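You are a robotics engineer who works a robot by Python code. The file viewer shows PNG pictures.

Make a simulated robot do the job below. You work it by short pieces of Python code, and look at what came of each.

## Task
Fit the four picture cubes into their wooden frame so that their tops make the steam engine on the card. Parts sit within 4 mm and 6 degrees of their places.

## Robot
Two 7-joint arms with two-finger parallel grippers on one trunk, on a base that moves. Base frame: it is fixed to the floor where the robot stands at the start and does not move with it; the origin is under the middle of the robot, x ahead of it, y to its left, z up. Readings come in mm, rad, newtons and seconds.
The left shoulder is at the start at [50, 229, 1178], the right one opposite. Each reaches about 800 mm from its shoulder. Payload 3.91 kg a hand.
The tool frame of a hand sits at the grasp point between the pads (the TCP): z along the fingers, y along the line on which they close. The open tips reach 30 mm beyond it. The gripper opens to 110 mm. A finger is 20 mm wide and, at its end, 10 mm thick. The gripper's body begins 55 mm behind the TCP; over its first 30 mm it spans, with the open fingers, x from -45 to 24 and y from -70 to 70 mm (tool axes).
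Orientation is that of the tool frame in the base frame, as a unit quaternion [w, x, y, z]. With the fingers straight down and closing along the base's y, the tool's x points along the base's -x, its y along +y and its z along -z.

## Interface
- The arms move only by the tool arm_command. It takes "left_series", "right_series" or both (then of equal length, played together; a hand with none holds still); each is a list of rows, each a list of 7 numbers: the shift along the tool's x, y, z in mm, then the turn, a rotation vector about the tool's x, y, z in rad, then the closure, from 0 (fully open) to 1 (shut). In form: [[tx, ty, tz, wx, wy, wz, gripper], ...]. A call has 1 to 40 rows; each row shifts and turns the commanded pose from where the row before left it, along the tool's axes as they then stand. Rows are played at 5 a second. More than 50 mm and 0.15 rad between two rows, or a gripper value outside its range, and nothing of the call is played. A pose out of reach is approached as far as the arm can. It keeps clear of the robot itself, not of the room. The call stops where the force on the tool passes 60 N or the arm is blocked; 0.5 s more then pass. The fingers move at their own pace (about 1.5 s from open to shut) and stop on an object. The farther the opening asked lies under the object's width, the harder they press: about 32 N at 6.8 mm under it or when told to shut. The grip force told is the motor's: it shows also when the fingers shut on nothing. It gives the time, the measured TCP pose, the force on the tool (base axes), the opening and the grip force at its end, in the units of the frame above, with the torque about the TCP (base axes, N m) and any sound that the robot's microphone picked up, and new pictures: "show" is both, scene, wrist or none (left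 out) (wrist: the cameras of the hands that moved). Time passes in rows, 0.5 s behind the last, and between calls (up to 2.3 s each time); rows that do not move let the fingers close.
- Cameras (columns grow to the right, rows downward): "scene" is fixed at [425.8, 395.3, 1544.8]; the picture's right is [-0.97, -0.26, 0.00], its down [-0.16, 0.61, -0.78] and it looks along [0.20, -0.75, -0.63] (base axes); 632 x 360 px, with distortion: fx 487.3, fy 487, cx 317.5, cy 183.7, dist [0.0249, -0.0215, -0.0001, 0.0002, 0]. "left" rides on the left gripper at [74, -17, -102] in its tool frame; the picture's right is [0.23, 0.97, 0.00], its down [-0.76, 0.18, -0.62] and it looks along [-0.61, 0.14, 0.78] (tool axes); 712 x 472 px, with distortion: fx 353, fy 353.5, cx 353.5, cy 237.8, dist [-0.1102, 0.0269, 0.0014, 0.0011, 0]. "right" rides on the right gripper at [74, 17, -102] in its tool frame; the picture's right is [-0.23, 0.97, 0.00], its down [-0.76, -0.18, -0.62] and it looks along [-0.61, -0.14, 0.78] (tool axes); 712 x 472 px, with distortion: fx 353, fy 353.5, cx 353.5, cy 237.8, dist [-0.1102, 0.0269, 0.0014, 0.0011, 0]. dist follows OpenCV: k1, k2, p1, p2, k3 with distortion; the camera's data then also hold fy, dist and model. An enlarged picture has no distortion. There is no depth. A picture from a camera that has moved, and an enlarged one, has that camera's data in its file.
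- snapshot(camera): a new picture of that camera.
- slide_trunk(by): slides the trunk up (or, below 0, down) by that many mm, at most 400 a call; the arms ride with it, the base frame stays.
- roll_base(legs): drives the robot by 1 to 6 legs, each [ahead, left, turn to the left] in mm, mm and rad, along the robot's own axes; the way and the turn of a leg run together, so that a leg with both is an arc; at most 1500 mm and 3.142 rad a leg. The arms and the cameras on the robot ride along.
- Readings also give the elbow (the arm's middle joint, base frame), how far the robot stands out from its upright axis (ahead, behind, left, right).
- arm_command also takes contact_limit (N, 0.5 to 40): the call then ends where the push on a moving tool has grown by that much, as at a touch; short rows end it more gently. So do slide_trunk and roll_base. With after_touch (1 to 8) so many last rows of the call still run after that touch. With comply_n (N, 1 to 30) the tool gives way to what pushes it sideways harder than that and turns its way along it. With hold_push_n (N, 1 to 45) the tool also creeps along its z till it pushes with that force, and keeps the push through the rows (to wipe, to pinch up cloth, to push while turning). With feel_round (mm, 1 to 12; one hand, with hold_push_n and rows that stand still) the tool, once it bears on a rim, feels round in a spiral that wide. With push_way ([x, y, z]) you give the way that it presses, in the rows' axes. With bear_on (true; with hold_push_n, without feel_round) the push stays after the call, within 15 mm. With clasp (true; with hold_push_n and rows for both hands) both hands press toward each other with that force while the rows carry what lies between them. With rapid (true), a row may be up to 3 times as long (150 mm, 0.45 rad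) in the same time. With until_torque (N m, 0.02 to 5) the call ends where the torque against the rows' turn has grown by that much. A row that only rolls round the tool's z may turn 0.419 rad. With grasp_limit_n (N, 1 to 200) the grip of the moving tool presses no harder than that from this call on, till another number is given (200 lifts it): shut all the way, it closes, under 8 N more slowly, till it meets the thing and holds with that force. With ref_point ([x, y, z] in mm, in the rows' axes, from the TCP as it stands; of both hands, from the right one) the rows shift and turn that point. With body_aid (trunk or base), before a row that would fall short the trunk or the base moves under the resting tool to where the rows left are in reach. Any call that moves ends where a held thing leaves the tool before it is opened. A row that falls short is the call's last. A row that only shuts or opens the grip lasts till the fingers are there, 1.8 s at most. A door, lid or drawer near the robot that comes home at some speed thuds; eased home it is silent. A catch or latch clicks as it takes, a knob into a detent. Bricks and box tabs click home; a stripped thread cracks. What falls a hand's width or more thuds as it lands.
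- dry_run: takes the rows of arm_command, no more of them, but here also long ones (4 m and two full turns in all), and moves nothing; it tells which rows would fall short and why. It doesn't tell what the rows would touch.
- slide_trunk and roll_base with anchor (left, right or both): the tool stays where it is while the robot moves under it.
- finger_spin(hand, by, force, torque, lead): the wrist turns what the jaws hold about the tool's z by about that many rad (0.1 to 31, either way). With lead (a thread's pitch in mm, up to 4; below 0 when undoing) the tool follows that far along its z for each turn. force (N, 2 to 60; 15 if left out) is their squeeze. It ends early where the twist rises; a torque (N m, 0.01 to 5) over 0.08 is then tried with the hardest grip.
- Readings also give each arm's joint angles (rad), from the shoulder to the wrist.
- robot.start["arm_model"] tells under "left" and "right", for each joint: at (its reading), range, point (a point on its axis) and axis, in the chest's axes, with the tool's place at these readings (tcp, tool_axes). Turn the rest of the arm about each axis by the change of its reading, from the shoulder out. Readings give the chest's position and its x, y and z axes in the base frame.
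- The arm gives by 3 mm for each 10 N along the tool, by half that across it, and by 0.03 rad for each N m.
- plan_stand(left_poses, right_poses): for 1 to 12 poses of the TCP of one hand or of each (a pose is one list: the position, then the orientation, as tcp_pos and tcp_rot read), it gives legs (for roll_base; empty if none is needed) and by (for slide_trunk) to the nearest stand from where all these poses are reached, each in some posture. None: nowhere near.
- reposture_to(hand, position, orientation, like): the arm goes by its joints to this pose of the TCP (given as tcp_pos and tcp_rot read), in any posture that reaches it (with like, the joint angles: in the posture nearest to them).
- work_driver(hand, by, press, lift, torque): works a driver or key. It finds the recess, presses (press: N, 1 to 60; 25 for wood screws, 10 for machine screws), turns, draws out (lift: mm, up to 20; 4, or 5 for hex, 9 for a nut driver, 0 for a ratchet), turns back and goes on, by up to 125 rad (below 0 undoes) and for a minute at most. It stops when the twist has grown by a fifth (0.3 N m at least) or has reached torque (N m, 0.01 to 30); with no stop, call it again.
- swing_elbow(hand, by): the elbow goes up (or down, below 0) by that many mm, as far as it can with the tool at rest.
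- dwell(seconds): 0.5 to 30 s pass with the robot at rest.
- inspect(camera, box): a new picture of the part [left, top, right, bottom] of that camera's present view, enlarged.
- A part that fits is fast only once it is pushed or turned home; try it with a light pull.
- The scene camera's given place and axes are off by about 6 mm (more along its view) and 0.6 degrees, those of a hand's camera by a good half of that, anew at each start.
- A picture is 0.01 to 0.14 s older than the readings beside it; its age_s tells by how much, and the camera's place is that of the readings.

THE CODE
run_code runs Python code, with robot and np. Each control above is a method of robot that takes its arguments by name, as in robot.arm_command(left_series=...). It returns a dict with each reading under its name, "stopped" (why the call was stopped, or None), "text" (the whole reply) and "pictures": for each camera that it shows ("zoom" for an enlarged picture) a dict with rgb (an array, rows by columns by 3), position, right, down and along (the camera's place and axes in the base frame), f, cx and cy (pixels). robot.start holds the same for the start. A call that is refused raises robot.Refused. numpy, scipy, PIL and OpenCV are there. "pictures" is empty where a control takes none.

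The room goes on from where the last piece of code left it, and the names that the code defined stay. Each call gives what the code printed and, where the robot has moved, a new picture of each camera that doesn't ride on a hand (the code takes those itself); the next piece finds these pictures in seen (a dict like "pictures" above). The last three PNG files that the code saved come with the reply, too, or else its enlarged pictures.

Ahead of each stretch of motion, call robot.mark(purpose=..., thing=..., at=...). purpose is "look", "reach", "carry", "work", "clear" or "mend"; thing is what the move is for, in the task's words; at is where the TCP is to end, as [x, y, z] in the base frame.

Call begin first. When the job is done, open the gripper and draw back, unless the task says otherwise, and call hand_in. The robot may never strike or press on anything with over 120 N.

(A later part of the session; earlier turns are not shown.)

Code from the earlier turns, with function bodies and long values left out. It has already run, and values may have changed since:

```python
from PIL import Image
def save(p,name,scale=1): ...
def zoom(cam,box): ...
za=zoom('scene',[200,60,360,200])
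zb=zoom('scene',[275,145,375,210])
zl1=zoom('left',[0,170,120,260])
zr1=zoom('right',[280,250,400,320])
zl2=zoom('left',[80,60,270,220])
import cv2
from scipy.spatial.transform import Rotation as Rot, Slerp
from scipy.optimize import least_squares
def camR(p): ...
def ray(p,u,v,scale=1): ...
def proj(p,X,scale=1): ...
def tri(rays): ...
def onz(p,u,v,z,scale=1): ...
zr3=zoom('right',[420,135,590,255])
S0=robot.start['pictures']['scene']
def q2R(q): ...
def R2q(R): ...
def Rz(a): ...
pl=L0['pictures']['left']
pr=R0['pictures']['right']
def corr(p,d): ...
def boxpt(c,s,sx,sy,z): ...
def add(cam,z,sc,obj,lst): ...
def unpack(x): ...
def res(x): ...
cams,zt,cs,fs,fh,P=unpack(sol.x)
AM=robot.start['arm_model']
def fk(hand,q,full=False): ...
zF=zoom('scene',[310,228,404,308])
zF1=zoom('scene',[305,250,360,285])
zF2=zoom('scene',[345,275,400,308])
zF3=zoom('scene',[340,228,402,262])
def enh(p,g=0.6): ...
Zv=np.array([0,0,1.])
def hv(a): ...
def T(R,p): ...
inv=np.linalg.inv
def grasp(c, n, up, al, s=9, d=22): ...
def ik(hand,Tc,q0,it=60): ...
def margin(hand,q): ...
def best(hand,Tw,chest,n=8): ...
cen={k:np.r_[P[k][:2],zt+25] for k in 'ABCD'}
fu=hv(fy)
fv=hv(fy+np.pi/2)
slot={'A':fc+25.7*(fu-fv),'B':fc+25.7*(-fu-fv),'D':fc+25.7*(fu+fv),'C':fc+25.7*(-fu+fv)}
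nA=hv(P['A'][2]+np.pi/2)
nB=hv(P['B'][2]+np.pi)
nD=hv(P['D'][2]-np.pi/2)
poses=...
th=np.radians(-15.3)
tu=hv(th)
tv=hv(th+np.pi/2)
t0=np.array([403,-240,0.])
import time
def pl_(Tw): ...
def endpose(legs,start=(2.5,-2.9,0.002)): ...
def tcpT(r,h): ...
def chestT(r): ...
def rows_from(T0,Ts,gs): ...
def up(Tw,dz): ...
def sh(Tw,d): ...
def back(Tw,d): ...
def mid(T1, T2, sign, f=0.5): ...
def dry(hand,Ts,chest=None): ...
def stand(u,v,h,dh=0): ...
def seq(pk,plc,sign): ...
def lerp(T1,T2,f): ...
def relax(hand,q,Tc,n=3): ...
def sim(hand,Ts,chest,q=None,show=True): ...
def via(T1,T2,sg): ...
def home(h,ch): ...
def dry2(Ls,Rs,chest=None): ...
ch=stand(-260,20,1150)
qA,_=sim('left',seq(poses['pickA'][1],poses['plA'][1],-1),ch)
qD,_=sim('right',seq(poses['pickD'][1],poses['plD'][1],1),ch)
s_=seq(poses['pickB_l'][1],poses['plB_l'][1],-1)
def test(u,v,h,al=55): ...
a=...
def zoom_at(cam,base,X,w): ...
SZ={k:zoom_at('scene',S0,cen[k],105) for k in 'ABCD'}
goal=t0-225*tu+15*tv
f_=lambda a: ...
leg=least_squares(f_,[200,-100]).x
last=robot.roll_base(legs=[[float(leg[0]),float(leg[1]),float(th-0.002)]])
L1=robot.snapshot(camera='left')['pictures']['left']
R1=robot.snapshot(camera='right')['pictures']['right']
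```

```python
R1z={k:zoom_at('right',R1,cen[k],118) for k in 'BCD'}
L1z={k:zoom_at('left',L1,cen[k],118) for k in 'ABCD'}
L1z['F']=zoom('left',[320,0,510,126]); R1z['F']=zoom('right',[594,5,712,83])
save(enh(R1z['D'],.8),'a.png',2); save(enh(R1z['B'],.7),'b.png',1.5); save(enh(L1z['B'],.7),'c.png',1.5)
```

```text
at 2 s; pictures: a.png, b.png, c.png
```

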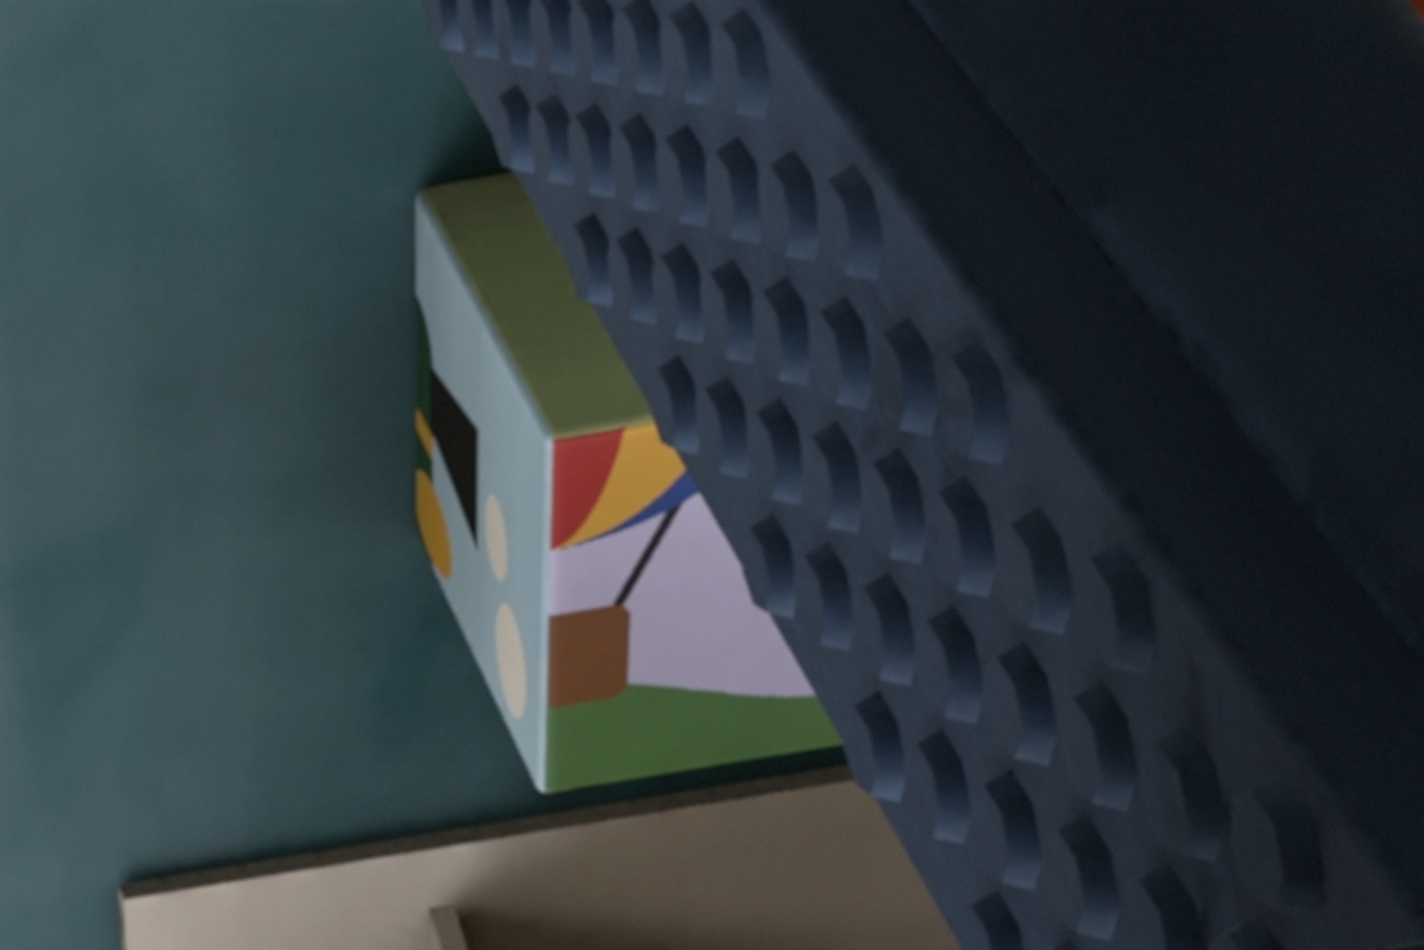

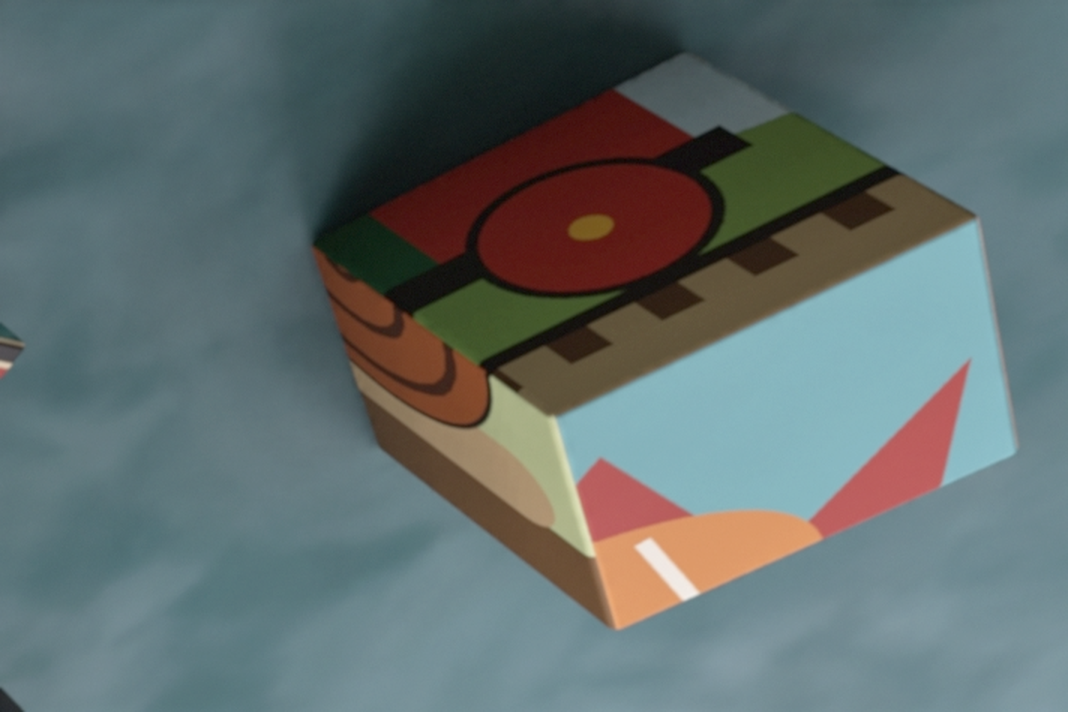

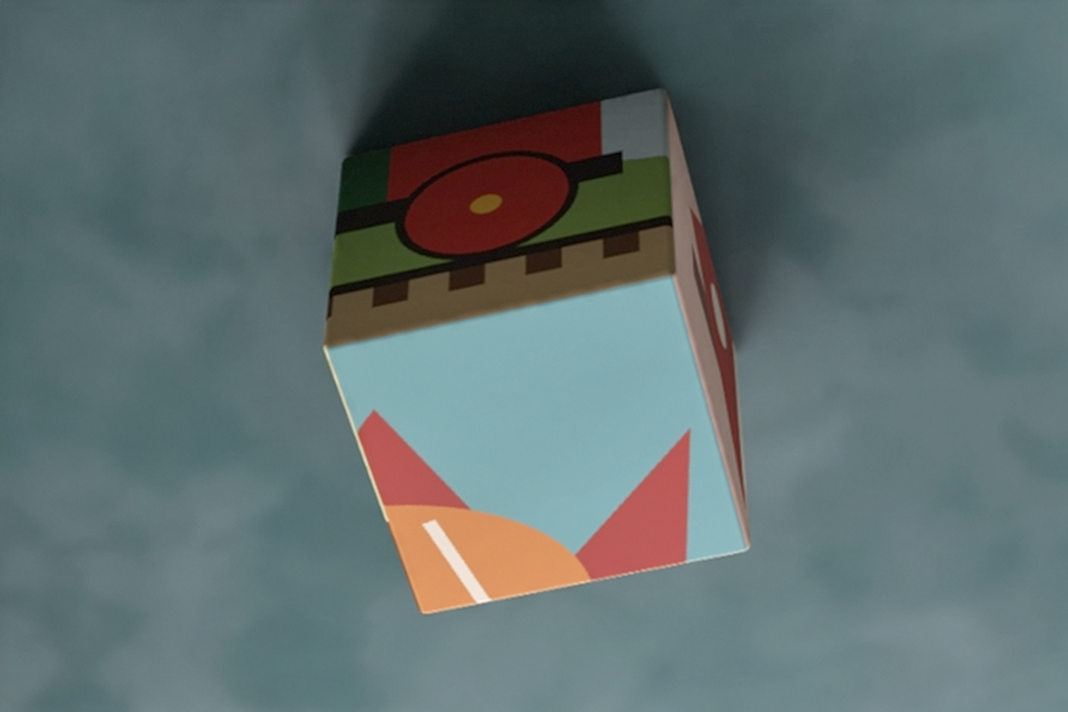

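```python
from scipy.ndimage import map_coordinates, gaussian_filter
def camT(p): return T(camR(p),np.array(p['position'],float))
for h,a,b in (('left',pl,L1),('right',pr,R1)):
    print(inv(tcpT(robot.start,h))@camT(a)); print(inv(tcpT(last,h))@camT(b))
TC={'left':lerp(inv(tcpT(robot.start,'left'))@camT(pl),inv(tcpT(last,'left'))@camT(L1),.5),
    'right':lerp(inv(tcpT(robot.start,'right'))@camT(pr),inv(tcpT(last,'right'))@camT(R1),.5)}
def d2T(d): return T(cv2.Rodrigues(np.array(d[3:],float))[0],d[:3])
PR={}; PV={}   # priors (mean, sd) and values
def par(n,v,sd): PV[n]=np.array(v,float); PR[n]=(np.array(v,float),np.array(sd,float)*np.ones(len(v)))
par('cam_scene',np.zeros(6),[4,4,7,.007,.007,.007]); par('cam_left',np.zeros(6),[2.2,2.2,4,.004,.004,.004]); par('cam_right',np.zeros(6),[2.2,2.2,4,.004,.004,.004])
for i,n in enumerate(('scene','left','right')): PV['cam_'+n]=cams[i].copy()
par('zt',[818.5],20); par('cs',[49.8],1.0); par('fr',[120.3,102.5,29.6,8],[3,3,2,.5]); par('rb',[0.8,0.8],.15)
for k in 'ABCDF': par(k,P[k],[30,30,.3])
OBJ={k:dict(kind='cube',mode='table') for k in 'ABCD'}; OBJ['F']=dict(kind='frame',mode='table')
VIEWS=[]
def addview(cam,pic,objs,stop=None,width=110.):
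    if stop and stop not in PV: par(stop,np.zeros(6),[.35,.35,.35,.0012,.0012,.0012])
    v=dict(cam=cam,pic=pic,objs=list(objs),stop=stop,width=width,E=[],T0=camT(pic)); VIEWS.append(v); return v
STOPT={}
def toolT(stop,V): return STOPT[stop]@d2T(V[stop])
def viewT(v,V):
    if v['cam']=='scene': return v['T0']@d2T(V['cam_scene'])
    if v['stop'] not in STOPT: STOPT[v['stop']]=v['T0']@inv(TC[v['cam']])
    return toolT(v['stop'],V)@TC[v['cam']]@d2T(V['cam_'+v['cam']])
def objT(k,V):
    o=OBJ[k]
    if o['mode']=='table': c=V[k]; return T(Rz(c[2]),[c[0],c[1],V['zt'][0]+(V['cs'][0]/2 if o['kind']=='cube' else 0)])
    if o['mode']=='in': c=V[k]; return T(Rz(c[2]),[c[0],c[1],V['zt'][0]+V['fr'][3]+V['cs'][0]/2])
    if o['mode']=='hand': return toolT(o['stop'],V)@o['G']@d2T(V[o['par']])
def edges(kind,V):
    # (midpoint, direction, half length, normal a, normal b)
    E=[]; I3=np.eye(3)
    if kind=='cube':
        h=V['cs'][0]/2
        for i in range(3):
            for sa in (1,-1):
                for sb in (1,-1):
                    a=I3[(i+1)%3]*sa; b=I3[(i+2)%3]*sb; E.append(((a+b)*h,I3[i],h,a,b))
    else:
        o,n,H,fl=V['fr']
        for j in range(4):
            a=np.round(hv(j*np.pi/2)); t=np.cross(Zv,a)
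            E+=[(a*o/2+Zv*H,t,o/2,a,Zv),(a*n/2+Zv*H,t,n/2,-a,Zv),(a*o/2,t,o/2,a,-Zv),((a+t)*o/2+Zv*H/2,Zv,H/2,a,t)]
    return E
def boxes(v,V):
    B=[]
    for k in v['objs']:
        M=objT(k,V)
        if OBJ[k]['kind']=='cube': B.append((M,np.ones(3)*V['cs'][0]/2,k))
        else:
            o,n,H,fl=V['fr']
            for j in range(4): B.append((M@T(Rz(j*np.pi/2),hv(j*np.pi/2)*(o+n)/4+Zv*H/2),np.array([(o-n)/4,o/2,H/2]),k))
            B.append((M@T(np.eye(3),Zv*fl/2),np.array([o/2,o/2,fl/2]),k))
    hands=list(v.get('hands',[]))+([(v['stop'],v['width'])] if v['cam']!='scene' else [])
    for st,w in hands:
        M=toolT(st,V)
        for s in (1,-1):
            B.append((M@T(np.eye(3),[0,s*(w/2+6),-13]),np.array([10.5,6,44]),'f'))
            B.append((M@T(np.eye(3),[0,s*(w/2+9),-27]),np.array([10.5,9,32]),'f'))
        B.append((M@T(np.eye(3),[-10,0,-75]),np.array([35,72,21]),'f'))
    return B
def hidden(X,o,B,own):
    hid=np.zeros(len(X),bool)
    for M,hs,k in B:
        hs=hs+(-0.3 if k==own else 0.8 if k=='f' else 0.3)
        oo=M[:3,:3].T@(o-M[:3,3]); d=(X-o)@M[:3,:3]; d[np.abs(d)<1e-9]=1e-9
        t1=(-hs-oo)/d; t2=(hs-oo)/d
        tn=np.minimum(t1,t2).max(1); tf=np.maximum(t1,t2).min(1)
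        hid|=(tn<tf)&(tn<1)&(tf>0)
    return hid
def vpic(v,V=None):
    M=viewT(v,V or PV); q=dict(v['pic']); q['position']=M[:3,3]; q['right'],q['down'],q['along']=M[:3,:3].T; return q
def samples(v,k):
    q=vpic(v); o=q['position']; M=objT(k,PV); B=boxes(v,PV); out=[]; H,W=q['rgb'].shape[:2]; r=PV['rb'][0 if OBJ[k]['kind']=='cube' else 1]
    for i,(m,d,h,a,b) in enumerate(edges(OBJ[k]['kind'],PV)):
        m=M[:3,:3]@m+M[:3,3]; d,a,b=M[:3,:3]@d,M[:3,:3]@a,M[:3,:3]@b
        w=o-m; w=w-d*(w@d); w/=np.linalg.norm(w); fa,fb=w@a,w@b
        if max(fa,fb)<0.12: continue
        sil=min(fa,fb)<0
        if not sil and min(fa,fb)<0.12: continue
        n=np.cross(d,w); n*=np.sign(n@(a+b)+1e-9)
        mm=m-r*(a+b)+r*(n if sil else (a+b)/2**.5)
        X=mm+np.linspace(-h+3,h-3,max(5,int(h/1.5)))[:,None]*d
        Y=(X-o)@camR(q); ok=(Y[:,2]>20)&(np.hypot(Y[:,0],Y[:,1])<1.5*Y[:,2])
        uv=proj(q,X); ok&=(uv[:,0]>4)&(uv[:,0]<W-5)&(uv[:,1]>4)&(uv[:,1]<H-5)&~hidden(X,o,B,k)
        if ok.sum()<4: continue
        tg=proj(q,X+d*.5)-uv; tg/=np.linalg.norm(tg,axis=1)[:,None]
        out.append(dict(i=i,sil=sil,uv=uv[ok],n=np.stack([-tg[ok,1],tg[ok,0]],1),ppm=q['f']/Y[ok,2].mean(),bottom=min(a[2],b[2])<-.9 and OBJ[k]['mode']!='hand'))
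    return out
def grads(v):
    if 'g' not in v:
        im=(v['pic']['rgb']/255.)**0.9
        v['g']=[[gaussian_filter(im[:,:,c],1.0,order=o) for c in range(3)] for o in ((0,1),(1,0))]
    return v['g']
def gmag(v,pts,n):
    g=grads(v); s=0
    for c in range(3):
        co=[pts[...,1],pts[...,0]]
        s=s+(map_coordinates(g[0][c],co,order=1)*n[...,0]+map_coordinates(g[1][c],co,order=1)*n[...,1])**2
    return np.sqrt(s)
def detect(v,coarse=0.,win=0.9):
    v['E']=[]; p=v['pic']
    for k in v['objs']:
        if k in v.get('skip',[]): continue
        S=samples(v,k)
        if not S: continue
        ppm=np.mean([s['ppm'] for s in S]); off=np.zeros(2)
        if coarse:
            uv=np.vstack([s['uv'] for s in S]); n=np.vstack([s['n'] for s in S])
            if len(uv)<30: continue
            R_=np.arange(-int(coarse*ppm)-1,int(coarse*ppm)+2); G=np.stack(np.meshgrid(R_,R_),-1).reshape(-1,2)
            sc=np.sqrt(np.minimum(gmag(v,uv[None]+G[:,None],n[None]),.05)).sum(1); off=G[sc.argmax()]
        for s in S:
            w=max(2.,win*s['ppm']); ts=np.arange(-w,w+.01,.25)
            pts=s['uv'][:,None]+off+ts[None,:,None]*s['n'][:,None]
            g=gaussian_filter(gmag(v,pts,s['n'][:,None]),(0,2)); j=(g*np.exp(-.5*(ts/w)**2)).argmax(1)
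            for _ in range(6):
                r_=np.arange(len(j)); jl=np.maximum(j-1,0); jr=np.minimum(j+1,len(ts)-1); j=np.where(g[r_,jl]>g[r_,j],jl,np.where(g[r_,jr]>g[r_,j],jr,j))
            ok=(j>0)&(j<len(ts)-1)&(g[np.arange(len(j)),j]>.008)
            if ok.sum()<max(4,.4*len(j)): continue
            uv=pts[np.arange(len(j)),j][ok]
            if 'dist' in p:
                K=np.array([[p['f'],0,p['cx']],[0,p['fy'],p['cy']],[0,0,1.]]); xy=cv2.undistortPointsIter(uv[:,None].copy(),K,np.array(p['dist'],float),None,None,(3,40,1e-9))[:,0]
            else: xy=(uv-[p['cx'],p['cy']])/p['f']
            d=np.c_[xy,np.ones(len(xy))]; d/=np.linalg.norm(d,axis=1)[:,None]
            sd=np.hypot(.3/s['ppm'],.2 if s['bottom'] else .07 if s['sil'] else .15 if OBJ[k]['kind']=='cube' else .25)
            v['E'].append(dict(k=k,i=s['i'],sil=s['sil'],uv=uv,d=d,sd=sd))
def vres(v,V,raw=False):
    C=viewT(v,V); out=[]; cache={}
    for e in v['E']:
        k=e['k']
        if k not in cache: cache[k]=(inv(objT(k,V))@C,edges(OBJ[k]['kind'],V))
        M,E=cache[k]; m,d,h,a,b=E[e['i']]; r=V['rb'][0 if OBJ[k]['kind']=='cube' else 1]
        n=e['d']@(M[:3,:3].T@np.array([[0,-d[2],d[1]],[d[2],0,-d[0]],[-d[1],d[0],0]])); n/=np.sqrt((n*n).sum(1))[:,None]
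        if e['sil']:
            n*=np.sign(n[0]@(a+b)); x=n@(M[:3,3]-(m-r*(a+b)))-r
        else: x=n@(M[:3,3]-(m-r*(a+b)*(1-.5**.5)))
        if raw: out.append(x)
        else:
            x=x/e['sd']; out.append(np.sign(x)*np.sqrt(4*np.log1p(x*x/4))*np.sqrt(2/max(len(x),8)))
    return out if raw else (np.concatenate(out) if out else np.zeros(0))
def deps(v):
    s={'cam_'+v['cam'],'zt','cs','fr','rb',v['stop']}
    for k in v['objs']: s|={k,OBJ[k].get('stop'),OBJ[k].get('par')}
    return s
SD={}
def solve(free=None,views=None,it=8):
    views=[v for v in (views or VIEWS) if v['E']]; free=free or list(PV)
    idx={}; n=0
    for k in free: idx[k]=slice(n,n+len(PV[k])); n+=len(PV[k])
    def cost(V): return sum((vres(v,V)**2).sum() for v in views)+sum((((V[k]-PR[k][0])/PR[k][1])**2).sum() for k in free)
    for _ in range(it):
        Hh=np.zeros((n,n)); g=np.zeros(n); soft=max(2,32/2**_)
        for k in free:
            ii=np.arange(n)[idx[k]]; Hh[ii,ii]+=1/PR[k][1]**2; g[ii]+=(PV[k]-PR[k][0])/PR[k][1]**2
        for v in views:
            r0=np.concatenate(vres(v,PV,True)); sd=np.concatenate([np.full(len(e['d']),e['sd']) for e in v['E']]); wt=np.concatenate([np.full(len(e['d']),2/max(8,len(e['d']))) for e in v['E']])
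            w=wt/sd**2/(1+(r0/sd/soft)**2); cols=[]; J=[]
            for k in deps(v)&set(free):
                for j in range(len(PV[k])):
                    V=dict(PV); V[k]=PV[k].copy(); V[k][j]+=1e-5; J.append((np.concatenate(vres(v,V,True))-r0)/1e-5); cols.append(idx[k].start+j)
            if not cols: continue
            J=np.array(J); Hh[np.ix_(cols,cols)]+=(J*w)@J.T; g[cols]+=(J*w)@r0
        dx=-np.linalg.solve(Hh,g)
        for k in free: PV[k]=PV[k]+dx[idx[k]]
    s=np.sqrt(np.diag(inv(Hh)))
    for k in free: SD[k]=s[idx[k]]
    return cost(PV)
def overlay(v,name,sc=2,g=.75):
    im=np.array(Image.fromarray(enh(v['pic'],g)['rgb']).resize((int(v['pic']['rgb'].shape[1]*sc),int(v['pic']['rgb'].shape[0]*sc)),Image.LANCZOS))
    for k in v['objs']:
        for s in samples(v,k):
            for u in (s['uv']+.5)*sc-.5: cv2.circle(im,(int(u[0]*16),int(u[1]*16)),22,(0,255,0),-1,cv2.LINE_AA,4)
    for e in v['E']:
        for u in (e['uv']+.5)*sc-.5: cv2.circle(im,(int(u[0]*16),int(u[1]*16)),14,(255,0,255),-1,cv2.LINE_AA,4)
    Image.fromarray(im).save(name)
def report(keys=None,views=None):
    for k in keys or PV:
        a=PV[k].copy(); s=SD.get(k,a*0).copy()
        if len(a)==6: a[3:]*=57.3; s[3:]*=57.3
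        if len(a)==3: a[2]*=57.296; s[2]*=57.3
        print(k,np.round(a,2),'+-',np.round(s,2))
    print([ (v['cam'][0],len(v['E']),round(float(np.median(np.abs(np.concatenate(vres(v,PV,True))))),2)) for v in (views or VIEWS) if v['E']])
al_='ABCDF'
for p in [SZ['A'],SZ['B'],zb,zF,zF1,zF2,zF3]: addview('scene',p,al_)
for p in (zl1,zl2): addview('left',p,al_,'l0')
for p in (zr1,zr3): addview('right',p,al_,'r0')
for k in 'BCF': addview('left',L1z[k],al_,'l1')
for k in 'BDF': addview('right',R1z[k],al_,'r1')
tt=time.time()
for v in VIEWS: viewT(v,PV); detect(v,5 if v['stop'] in ('l1','r1') else 1.5)
print(solve())
for v in VIEWS: detect(v)
print(solve(),time.time()-tt); report()
overlay(VIEWS[3],'a.png'); overlay(VIEWS[13],'b.png',1.5); overlay(VIEWS[15],'c.png',1.5)
```

```text
[[   0.228   -0.762   -0.606   73.   ]
 [   0.974    0.178    0.143  -17.4  ]
 [  -0.      -0.623    0.782 -101.4  ]
 [   0.       0.       0.       1.   ]]
[[   0.226   -0.763   -0.605   73.106]
 [   0.974    0.177    0.141  -18.508]
 [  -0.      -0.622    0.783 -103.05 ]
 [   0.       0.       0.       1.   ]]
[[  -0.227   -0.763   -0.606   73.096]
 [   0.974   -0.177   -0.142   18.7  ]
 [   0.001   -0.622    0.783 -101.846]
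 [   0.       0.       0.       1.   ]]
[[  -0.229   -0.761   -0.607   74.152]
 [   0.973   -0.179   -0.143   18.395]
 [   0.001   -0.623    0.782 -102.958]
 [   0.       0.       0.       1.   ]]
274.1458285284246
292.56217064418905 3.925806999206543
cam_scene [ 6.9  -3.98 -8.52 -0.13 -0.03  0.25] +- [2.43 1.94 2.5  0.04 0.08 0.07]
cam_left [-0.68 -0.84  7.56 -0.31 -0.07  0.19] +- [1.5  1.5  2.28 0.08 0.09 0.09]
cam_right [ 1.96  0.14 -3.06 -0.32 -0.12  0.15] +- [1.33 1.45 2.21 0.09 0.09 0.1 ]
zt [821.21] +- [2.44]
cs [49.93] +- [0.13]
fr [119.88 102.2   29.95   8.  ] +- [0.29 0.25 0.16 0.5 ]
rb [0.81 0.82] +- [0.13 0.14]
A [742.96 -71.58 -26.22] +- [2.4  1.96 0.19]
B [ 715.22 -301.38   11.33] +- [2.25 1.76 0.13]
C [ 649.65 -429.77  -41.56] +- [2.1  1.66 0.15]
D [ 629.69 -522.64  -16.09] +- [2.06 1.64 0.16]
F [ 506.66 -231.17  -17.97] +- [1.91 1.57 0.1 ]
l0 [ 0.06 -0.19  0.05  0.01 -0.01  0.05] +- [0.32 0.32 0.33 0.06 0.06 0.05]
r0 [-0.01  0.12  0.09  0.    0.05  0.02] +- [0.33 0.32 0.33 0.06 0.06 0.06]
l1 [-0.08  0.18  0.01 -0.02 -0.01 -0.03] +- [0.32 0.32 0.33 0.06 0.06 0.05]
r1 [ 0.01 -0.06 -0.11  0.01 -0.07  0.  ] +- [0.33 0.32 0.33 0.06 0.06 0.06]
[('s', 9, 0.12), ('s', 12, 0.11), ('s', 21, 0.16), ('s', 13, 0.18), ('s', 6, 0.1), ('s', 7, 0.16), ('s', 7, 0.14), ('l', 5, 0.12), ('l', 8, 0.1), ('r', 8, 0.13), ('l', 7, 0.14), ('l', 5, 0.12), ('l', 5, 0.06), ('r', 9, 0.13), ('r', 5, 0.09), ('r', 6, 0.1)]
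at 2 s; pictures: a.png, b.png, c.png
```

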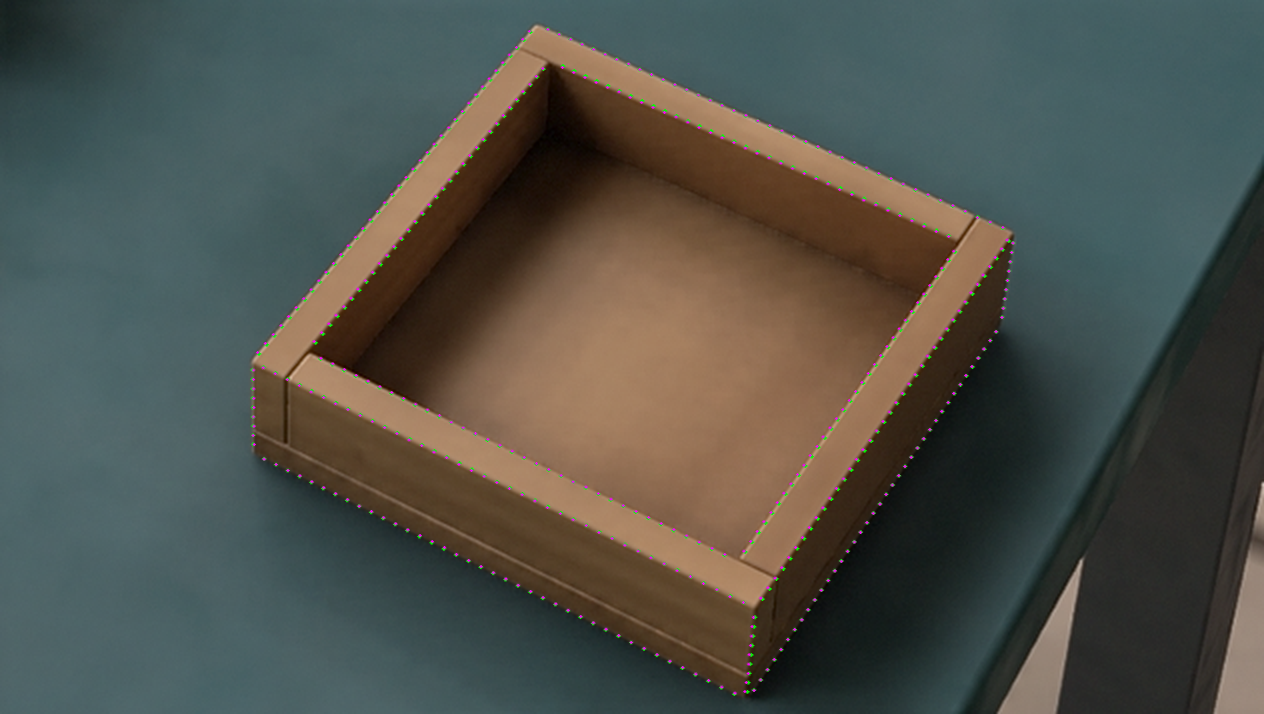

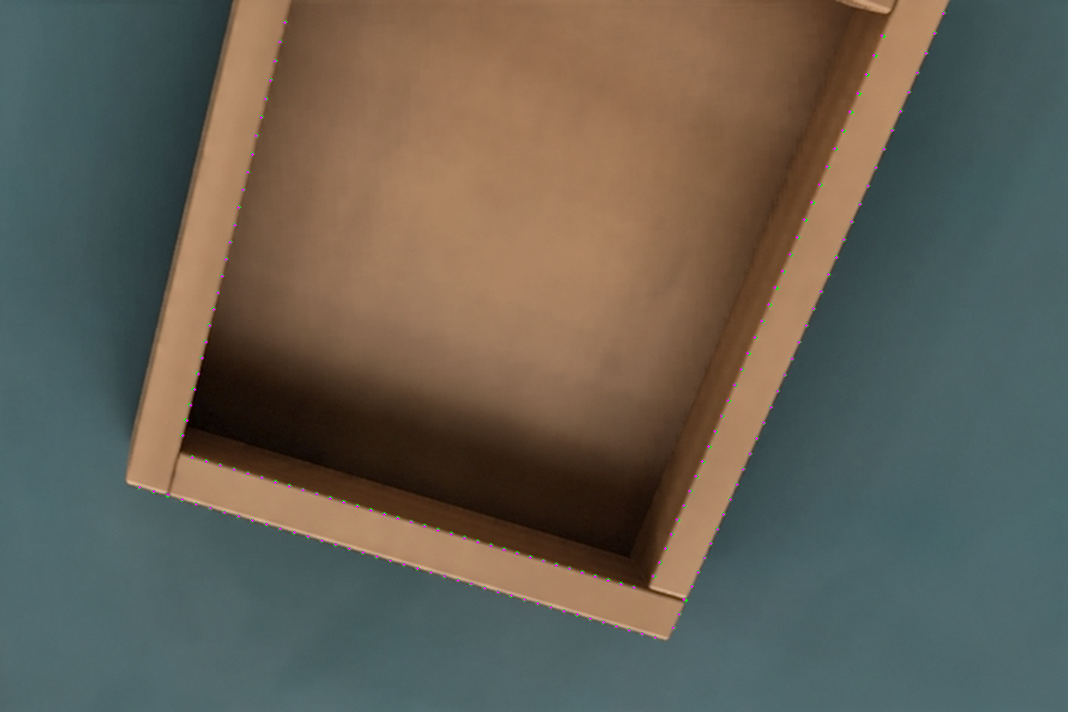

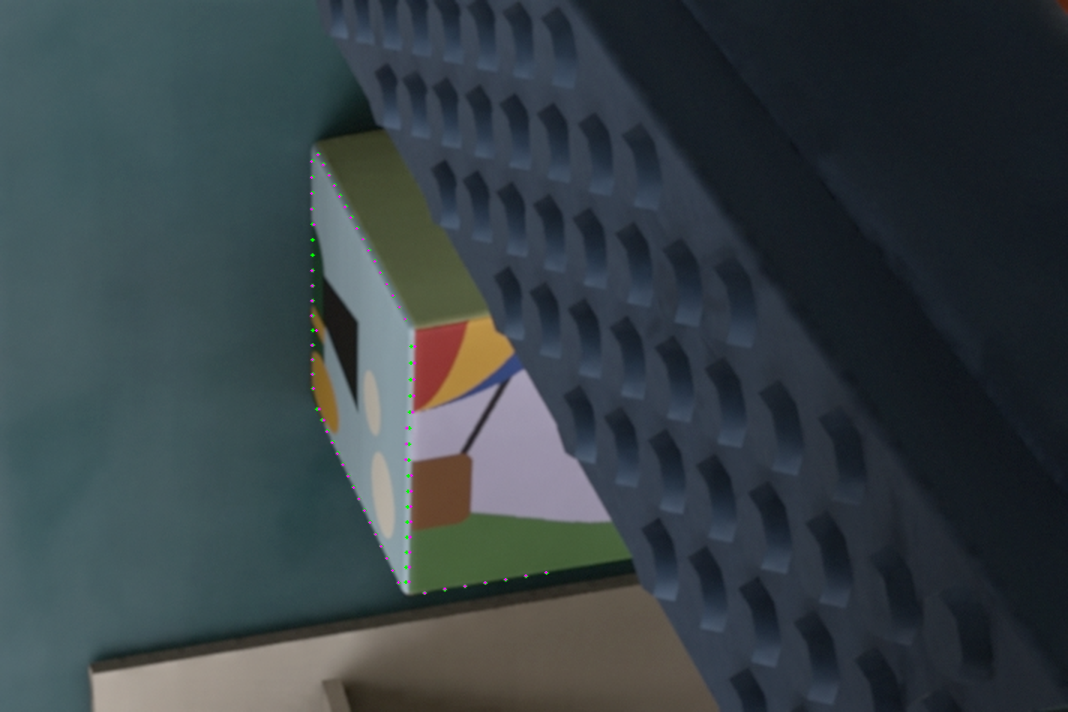

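```python
for h,s in (('left',1),('right',-1)):
    r_=np.array([.2280*s,.9737,0]); a_=np.array([-.6065,.1420*s,.7823]); 
    new=camT(dict(right=r_,down=np.cross(a_,r_),along=a_,position=[73.7,-17.3*s,-102.]))
    TC[h]=new
STOPT.clear()
for v in VIEWS: viewT(v,PV)
print('sock tip',tri([ray(S0,399,95),ray(R1,196,188),ray(pr,58,230)]))
zac=corr(za,PV['cam_scene'])
def tf(X): d=np.array(X)-t0; return np.array([d@tu,d@tv,d[2]])
b0=[onz(zac,u,v,824,2) for u,v in [(359,584),(598,680),(823,461)]]; print([tf(b) for b in b0])
e=b0[2]-b0[1]; e/=np.linalg.norm(e)
for (u,v),b in (((484,252),b0[1]),((743,66),b0[2])):
    o,d=ray(zac,u,v,2); print('card top',tf(o+d*((b-o)@e)/(d@e)))
def toolnow(h): return camT(robot.snapshot(camera=h)['pictures'][h])@inv(TC[h])
CMD={h:toolnow(h) for h in ('left','right')}; GR={'left':0.,'right':0.}
def bez(Ps,s):
    Ps=[np.array(p,float) for p in Ps]
    while len(Ps)>1: Ps=[a*(1-s)+b*s for a,b in zip(Ps[:-1],Ps[1:])]
    return Ps[0]
def sstep(s,a,b):
    x=np.clip((s-a)/(b-a),0,1); return x*x*(3-2*x)
def curve(T1,T2,d1=(0,0,0),d2=(0,0,0),sign=None,rot=(0,1)):
    Ps=[T1[:3,3],T1[:3,3]+d1,T2[:3,3]+d2,T2[:3,3]]
    def fn(s):
        f=sstep(s,*rot); M=lerp(T1,T2,f) if sign is None else mid(T1,T2,sign,f); M[:3,3]=bez(Ps,s); return M
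    return fn
def timed(fn,v=40.,w=.14,N=None,ramp=3):
    ss=np.linspace(0,1,301); Ts=[fn(s) for s in ss]
    c=np.r_[0,np.cumsum([max(np.linalg.norm(a[:3,3]-b[:3,3])/v,Rot.from_matrix(a[:3,:3].T@b[:3,:3]).magnitude()/w)+1e-9 for a,b in zip(Ts[:-1],Ts[1:])])]
    N=N or int(np.ceil(c[-1]+ramp))
    k=np.arange(N)+.5; sp=np.minimum(1,np.minimum(k,N-k)/ramp); x=np.cumsum(sp)/sp.sum()
    return [fn(s) for s in np.interp(x*c[-1],c,ss)]
def gw(w): return 1-w/110.
def go(paths,dryrun=False,**kw):
    global last
    a={}
    for h,(Ts,g) in paths.items():
        gs=list(np.linspace(GR[h],g,len(Ts)+1)[1:]) if np.isscalar(g) else g
        a[h+'_series']=rows_from(CMD[h],Ts,gs)
    if dryrun: return robot.dry_run(**a)['text']
    last=robot.arm_command(**a,**kw)
    print('t',last['t'],'stopped',last['stopped'],[l for l in last['text'].split('\n') if ':' not in l or 'sound' in l or 'short' in l or 'hear' in l])
    for h,(Ts,g) in paths.items():
        GR[h]=a[h+'_series'][-1][6]; M=toolnow(h); CMD[h]=Ts[-1] if not last['stopped'] else M
        print(h,'at',M[:3,3],'err',M[:3,3]-Ts[-1][:3,3],np.degrees(Rot.from_matrix(M[:3,:3]@Ts[-1][:3,:3].T).as_rotvec()),'read-cam',np.array(last[h+'_tcp_pos'])-M[:3,3])
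        print('   F',last[h+'_wrist_force'],'w',last[h+'_gripper_width'],last[h+'_gripper_force'],'q',last[h+'_joint angles'],'elbow',last[h+'_elbow'],'chest',last['chest position'])
def cpos(k): return objT(k,PV)[:3,3]
def slotp(k,F='F',gap=0.):
    c=PV[F]; e=(PV['fr'][1]-PV['cs'][0])/2-gap; su,sv={'A':(1,-1),'B':(-1,-1),'C':(-1,1),'D':(1,1)}[k]
    return np.r_[c[:2],PV['zt'][0]+PV['fr'][3]+25]+e*(su*hv(c[2])+sv*hv(c[2]+np.pi/2))
AL=58
pD=grasp(cpos('D'),hv(PV['D'][2]-np.pi/2),Zv,AL); pA=grasp(cpos('A'),hv(PV['A'][2]+np.pi/2),Zv,AL)
preD=up(back(pD,50),35); preA=up(back(pA,50),35)
fL=curve(CMD['left'],preA,d2=(0,0,60)); fR=curve(CMD['right'],preD,d2=(preD[:3,3]-pD[:3,3]))
N=max(len(timed(fL)),len(timed(fR))); print(N)
paths={'left':(timed(fL,N=N),gw(74)),'right':(timed(fR,N=N),gw(74))}
print(go(paths,True))
for M in paths['right'][0][::3]: print(tf(M[:3,3]),tf((M@TC['right'])[:3,3]))
```

```text
sock tip (array([ 457.066, -893.138,  810.072]), [75.4, 42.8, 33.1])
[array([508.792, -79.453, 824.   ]), array([370.037, -77.111, 824.   ]), array([ 367.613, -277.096,  824.   ])]
card top [ 410.889  -77.606 1034.664]
card top [ 409.67  -277.606 1031.596]
17
every row is in reach
[  74.626 -359.172 1108.737] [   2.416 -341.268 1211.694]
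[ 111.97  -353.2   1085.775] [  58.742 -334.675 1199.611]
[ 160.004 -344.014 1054.066] [ 131.909 -333.493 1177.496]
[ 208.068 -332.595 1019.12 ] [ 202.305 -338.748 1145.863]
[ 256.194 -316.777  977.792] [ 266.492 -345.683 1101.054]
[ 291.675 -290.451  926.131] [ 308.267 -337.872 1042.798]
at 2 s; pictures: scene
```

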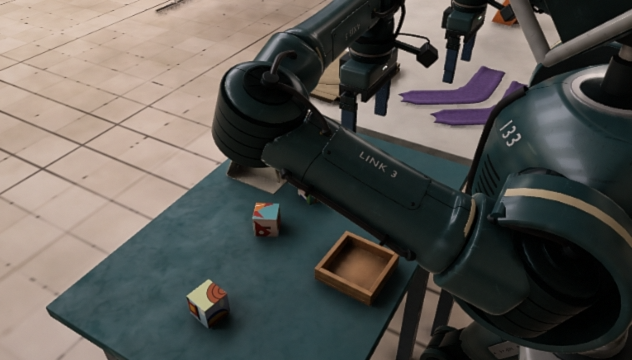

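```python
for z in (780,820,850,880,910):
    print(z,tf(onz(S0,252,95,z)),tf(onz(S0,450,150,z)),tf(onz(R1,383,0,z,1.5)),tf(onz(R1,528,433,z,1.5)),tf(onz(pr,92,52,z)))
print(tri([ray(S0,399,95),ray(pr,58,286)]),tri([ray(S0,431,114),ray(R1,196,188),ray(pr,58,230)]))
```

```text
780 [ 741.014 -487.335  780.   ] [  91.281 -507.936  780.   ] [  -4.932 -449.112  780.   ] [ 443.043 -451.077  780.   ] [ -61.391 -463.802  780.   ]
820 [ 694.641 -429.483  820.   ] [  78.889 -449.006  820.   ] [  -4.618 -439.197  820.   ] [ 401.917 -440.979  820.   ] [ -68.533 -435.554  820.   ]
850 [ 659.861 -386.093  850.   ] [  69.595 -404.809  850.   ] [  -4.382 -431.76   850.   ] [ 371.072 -433.406  850.   ] [ -73.889 -414.369  850.   ]
880 [ 625.081 -342.704  880.   ] [  60.302 -360.612  880.   ] [  -4.146 -424.323  880.   ] [ 340.228 -425.833  880.   ] [ -79.245 -393.184  880.   ]
910 [ 590.301 -299.315  910.   ] [  51.008 -316.415  910.   ] [  -3.91  -416.886  910.   ] [ 309.383 -418.26   910.   ] [ -84.601 -371.998  910.   ]
(array([ 527.383, -971.114,  809.199]), [0.7, 0.7]) (array([ 418.553, -865.827,  815.335]), [5.1, 4.4, 1.1])
at 2 s; pictures: none, as the robot has not moved
```

```python
def mark(p,t,M): robot.mark(purpose=p,thing=t,at=[float(a) for a in M[:3,3]])
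mark('reach','picture cubes (chimney and cab)',pD)
go(paths)
NS=[1]; STOP={}; PIC={}
def look(h,objs,zooms=(),skip=()):
    NS[0]+=1; st=h[0]+str(NS[0]); STOP[h]=st; w=last[h+'_gripper_width']
    p=robot.snapshot(camera=h)['pictures'][h]; PIC[st]=p
    vs=[addview(h,p,objs,st,w)]; viewT(vs[0],PV)
    for X,wd in zooms: vs.append(addview(h,zoom_at(h,p,X,wd),objs,st,w))
    for v in vs: v['skip']=list(skip)
    return vs
vR=look('right',al_,[(cpos('D'),260),(cpos('C'),180)]); vL=look('left',al_,[(cpos('A'),260)])
save(vR[0]['pic'],'a.png',1.5); save(enh(vR[2]['pic'],.7),'b.png',1.5); save(vL[0]['pic'],'c.png',1.5)
```

```text
t 6.3 stopped None []
left at [775.147  -6.605 919.469] err [-0.588 -1.578 -1.441] [-0.143 -0.261 -0.168] read-cam [0.353 2.205 1.031]
   F [0.6, -0.3, 0.5] w 73.1 0.1 q [1.222, 0.805, -1.464, 0.77, -0.656, 1.609, -1.929] elbow [560.6, 187.3, 1102.3] chest [189.0, -165.5, 1178.4]
right at [ 610.351 -593.703  921.662] err [1.222 0.213 0.752] [ 0.252 -0.137 -0.05 ] read-cam [-1.451  0.503  0.238]
   F [-0.5, -0.1, -0.8] w 73.4 0.0 q [0.84, 0.848, -0.759, 1.054, -1.054, 1.513, -1.593] elbow [279.7, -659.8, 1044.9] chest [189.0, -165.5, 1178.4]
at 6 s; pictures: scene, a.png, b.png, c.png
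```

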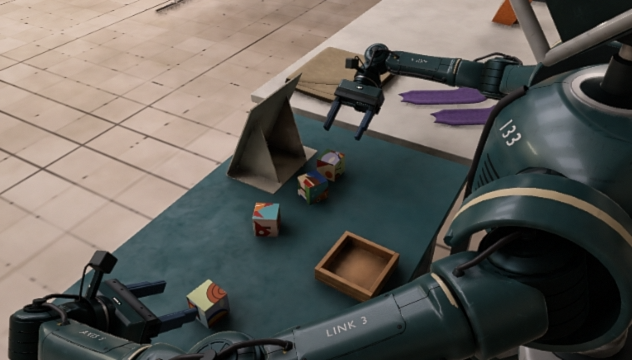

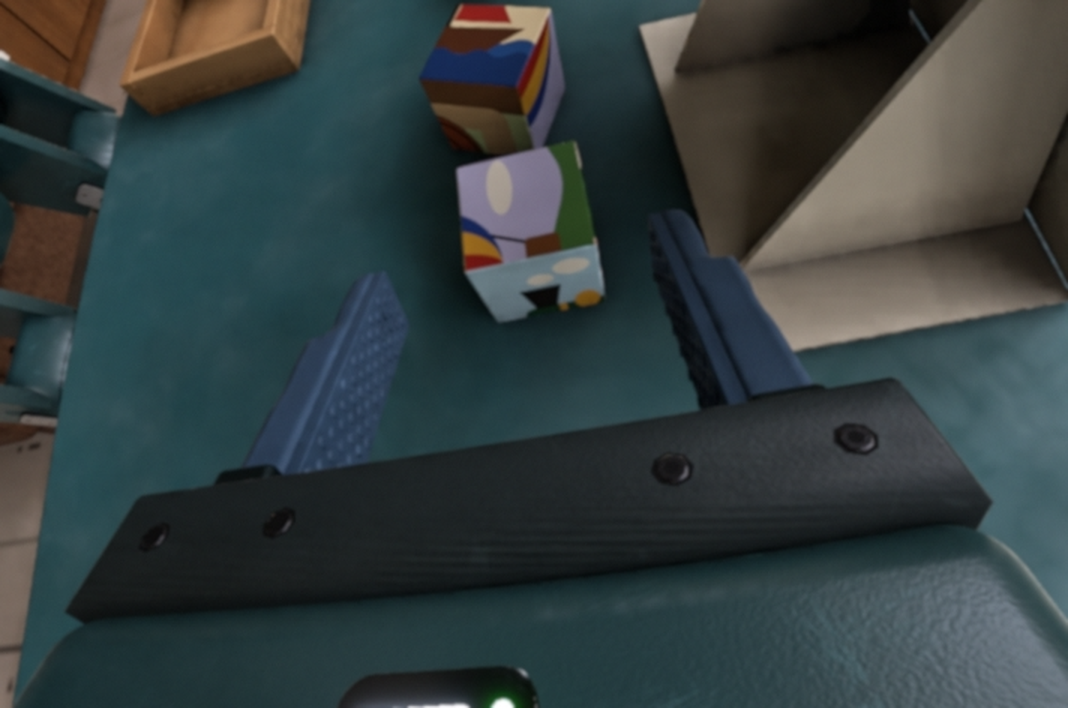

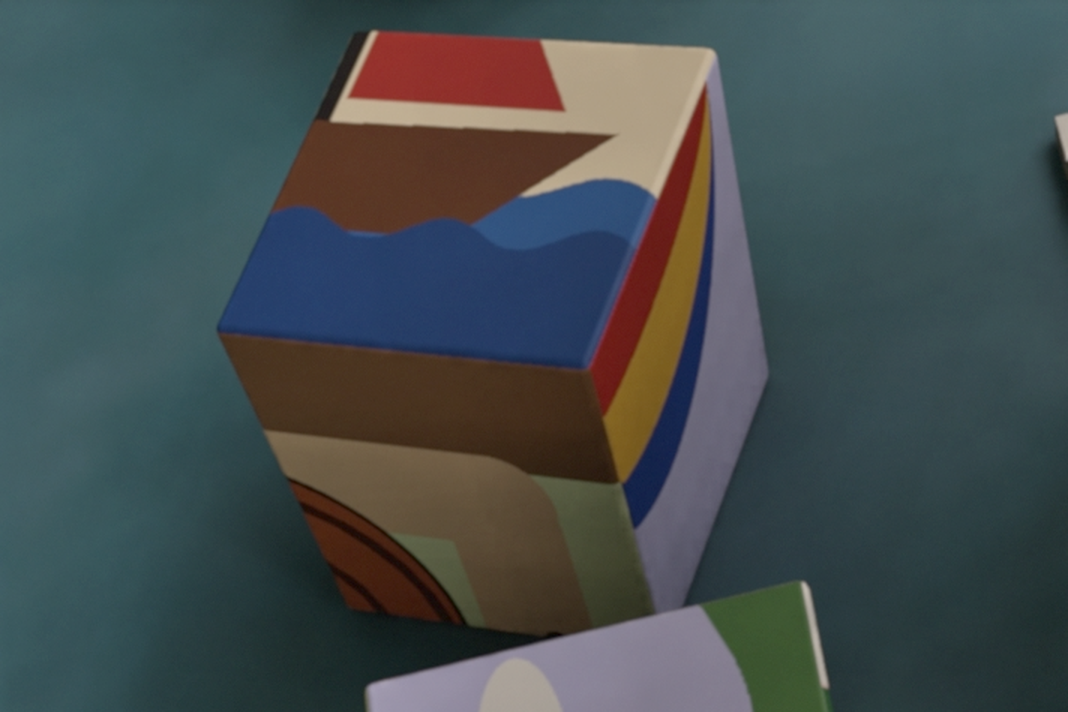

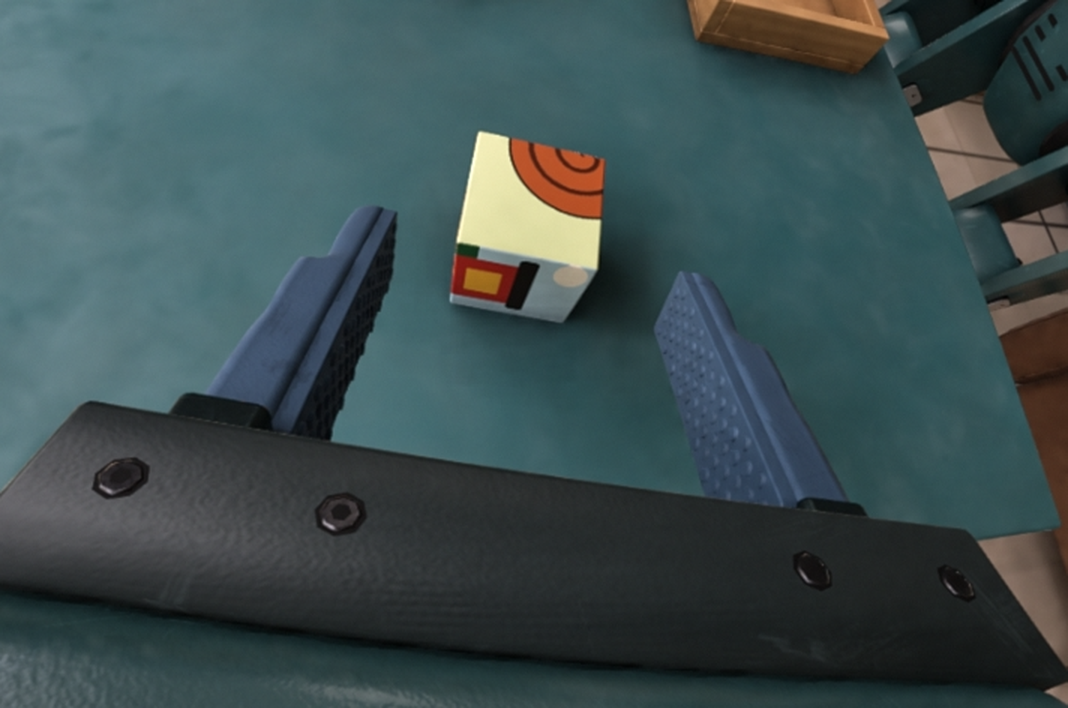

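```python
for st in (STOP['left'],STOP['right']): PR[st]=(np.zeros(6),np.array([1,1,1,.003,.003,.003]))
for v in vR+vL: detect(v,5)
print(solve())
for v in VIEWS: detect(v)
print(solve()); report()
overlay(vR[0],'a.png'); overlay(vL[0],'b.png')
a=robot.snapshot(camera='right'); print(a.keys()); print(a['pictures']['right']['position'],vR[0]['pic']['position'],vR[1]['pic']['position'])
for h in ('left','right'):
    p_,R_=fk(h,last[h+'_joint angles']); print(h,(chestT(last)@np.r_[p_,1])[:3],last[h+'_tcp_pos'],STOPT[STOP[h]][:3,3],toolT(STOP[h],PV)[:3,3],CMD[h][:3,3])
    print(np.degrees(Rot.from_matrix(tcpT(last,h)[:3,:3]@STOPT[STOP[h]][:3,:3].T).as_rotvec()))
```

```text
482.8258736006631
478.3271712232889
cam_scene [ 8.34 -4.17 -7.83 -0.1  -0.06  0.23] +- [1.13 1.01 1.68 0.03 0.06 0.04]
cam_left [-0.9  -0.72  6.38 -0.29 -0.02  0.2 ] +- [0.69 0.67 1.16 0.07 0.06 0.07]
cam_right [ 1.93  1.11 -3.96 -0.25 -0.06  0.06] +- [0.67 0.68 1.2  0.07 0.07 0.08]
zt [822.84] +- [0.9]
cs [49.9] +- [0.09]
fr [119.67 101.99  29.82   8.  ] +- [0.17 0.15 0.13 0.5 ]
rb [0.87 0.82] +- [0.11 0.14]
A [741.42 -71.64 -26.09] +- [0.72 0.76 0.13]
B [ 713.92 -301.01   11.35] +- [0.65 0.64 0.1 ]
C [ 648.5  -429.21  -41.41] +- [0.64 0.6  0.1 ]
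D [ 628.9  -522.06  -15.99] +- [0.66 0.61 0.11]
F [ 505.78 -231.08  -17.93] +- [0.62 0.58 0.07]
l0 [-0.02 -0.25 -0.01  0.02 -0.03  0.06] +- [0.31 0.32 0.32 0.06 0.06 0.05]
r0 [0.01 0.07 0.08 0.01 0.05 0.04] +- [0.32 0.32 0.33 0.06 0.06 0.06]
l1 [-0.02  0.23  0.08 -0.03 -0.02 -0.05] +- [0.3  0.31 0.32 0.06 0.06 0.05]
r1 [ 0.03 -0.04 -0.15 -0.   -0.09 -0.  ] +- [0.32 0.32 0.32 0.06 0.06 0.06]
r2 [-0.44  0.1   0.28  0.02  0.16 -0.15] +- [0.78 0.85 0.7  0.08 0.08 0.07]
l3 [ 0.1   0.03 -0.2  -0.05  0.17  0.01] +- [0.77 0.81 0.71 0.08 0.1  0.09]
[('s', 9, 0.16), ('s', 12, 0.12), ('s', 21, 0.16), ('s', 13, 0.18), ('s', 6, 0.08), ('s', 7, 0.14), ('s', 7, 0.13), ('l', 5, 0.11), ('l', 8, 0.11), ('r', 8, 0.13), ('l', 7, 0.16), ('l', 5, 0.12), ('l', 5, 0.09), ('r', 9, 0.13), ('r', 5, 0.09), ('r', 6, 0.07), ('r', 26, 0.23), ('r', 11, 0.1), ('r', 11, 0.09), ('l', 14, 0.19), ('l', 7, 0.12)]
dict_keys(['stopped', 'text', 'taken', 'pictures'])
[ 613.5 -644.6 1038. ] [ 613.5 -644.6 1038. ] [ 613.5 -644.6 1038. ]
left [777.111  -5.616 919.428] [775.5, -4.4, 920.5] [775.147  -6.605 919.469] [775.174  -6.491 919.661] [775.735  -5.027 920.909]
[-0.022  0.059  0.164]
right [ 611.502 -594.711  921.501] [608.9, -593.2, 921.9] [ 610.351 -593.703  921.662] [ 610.45  -593.726  921.146] [ 609.129 -593.916  920.909]
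[-0.151  0.075  0.126]
at 6 s; pictures: a.png, b.png
```

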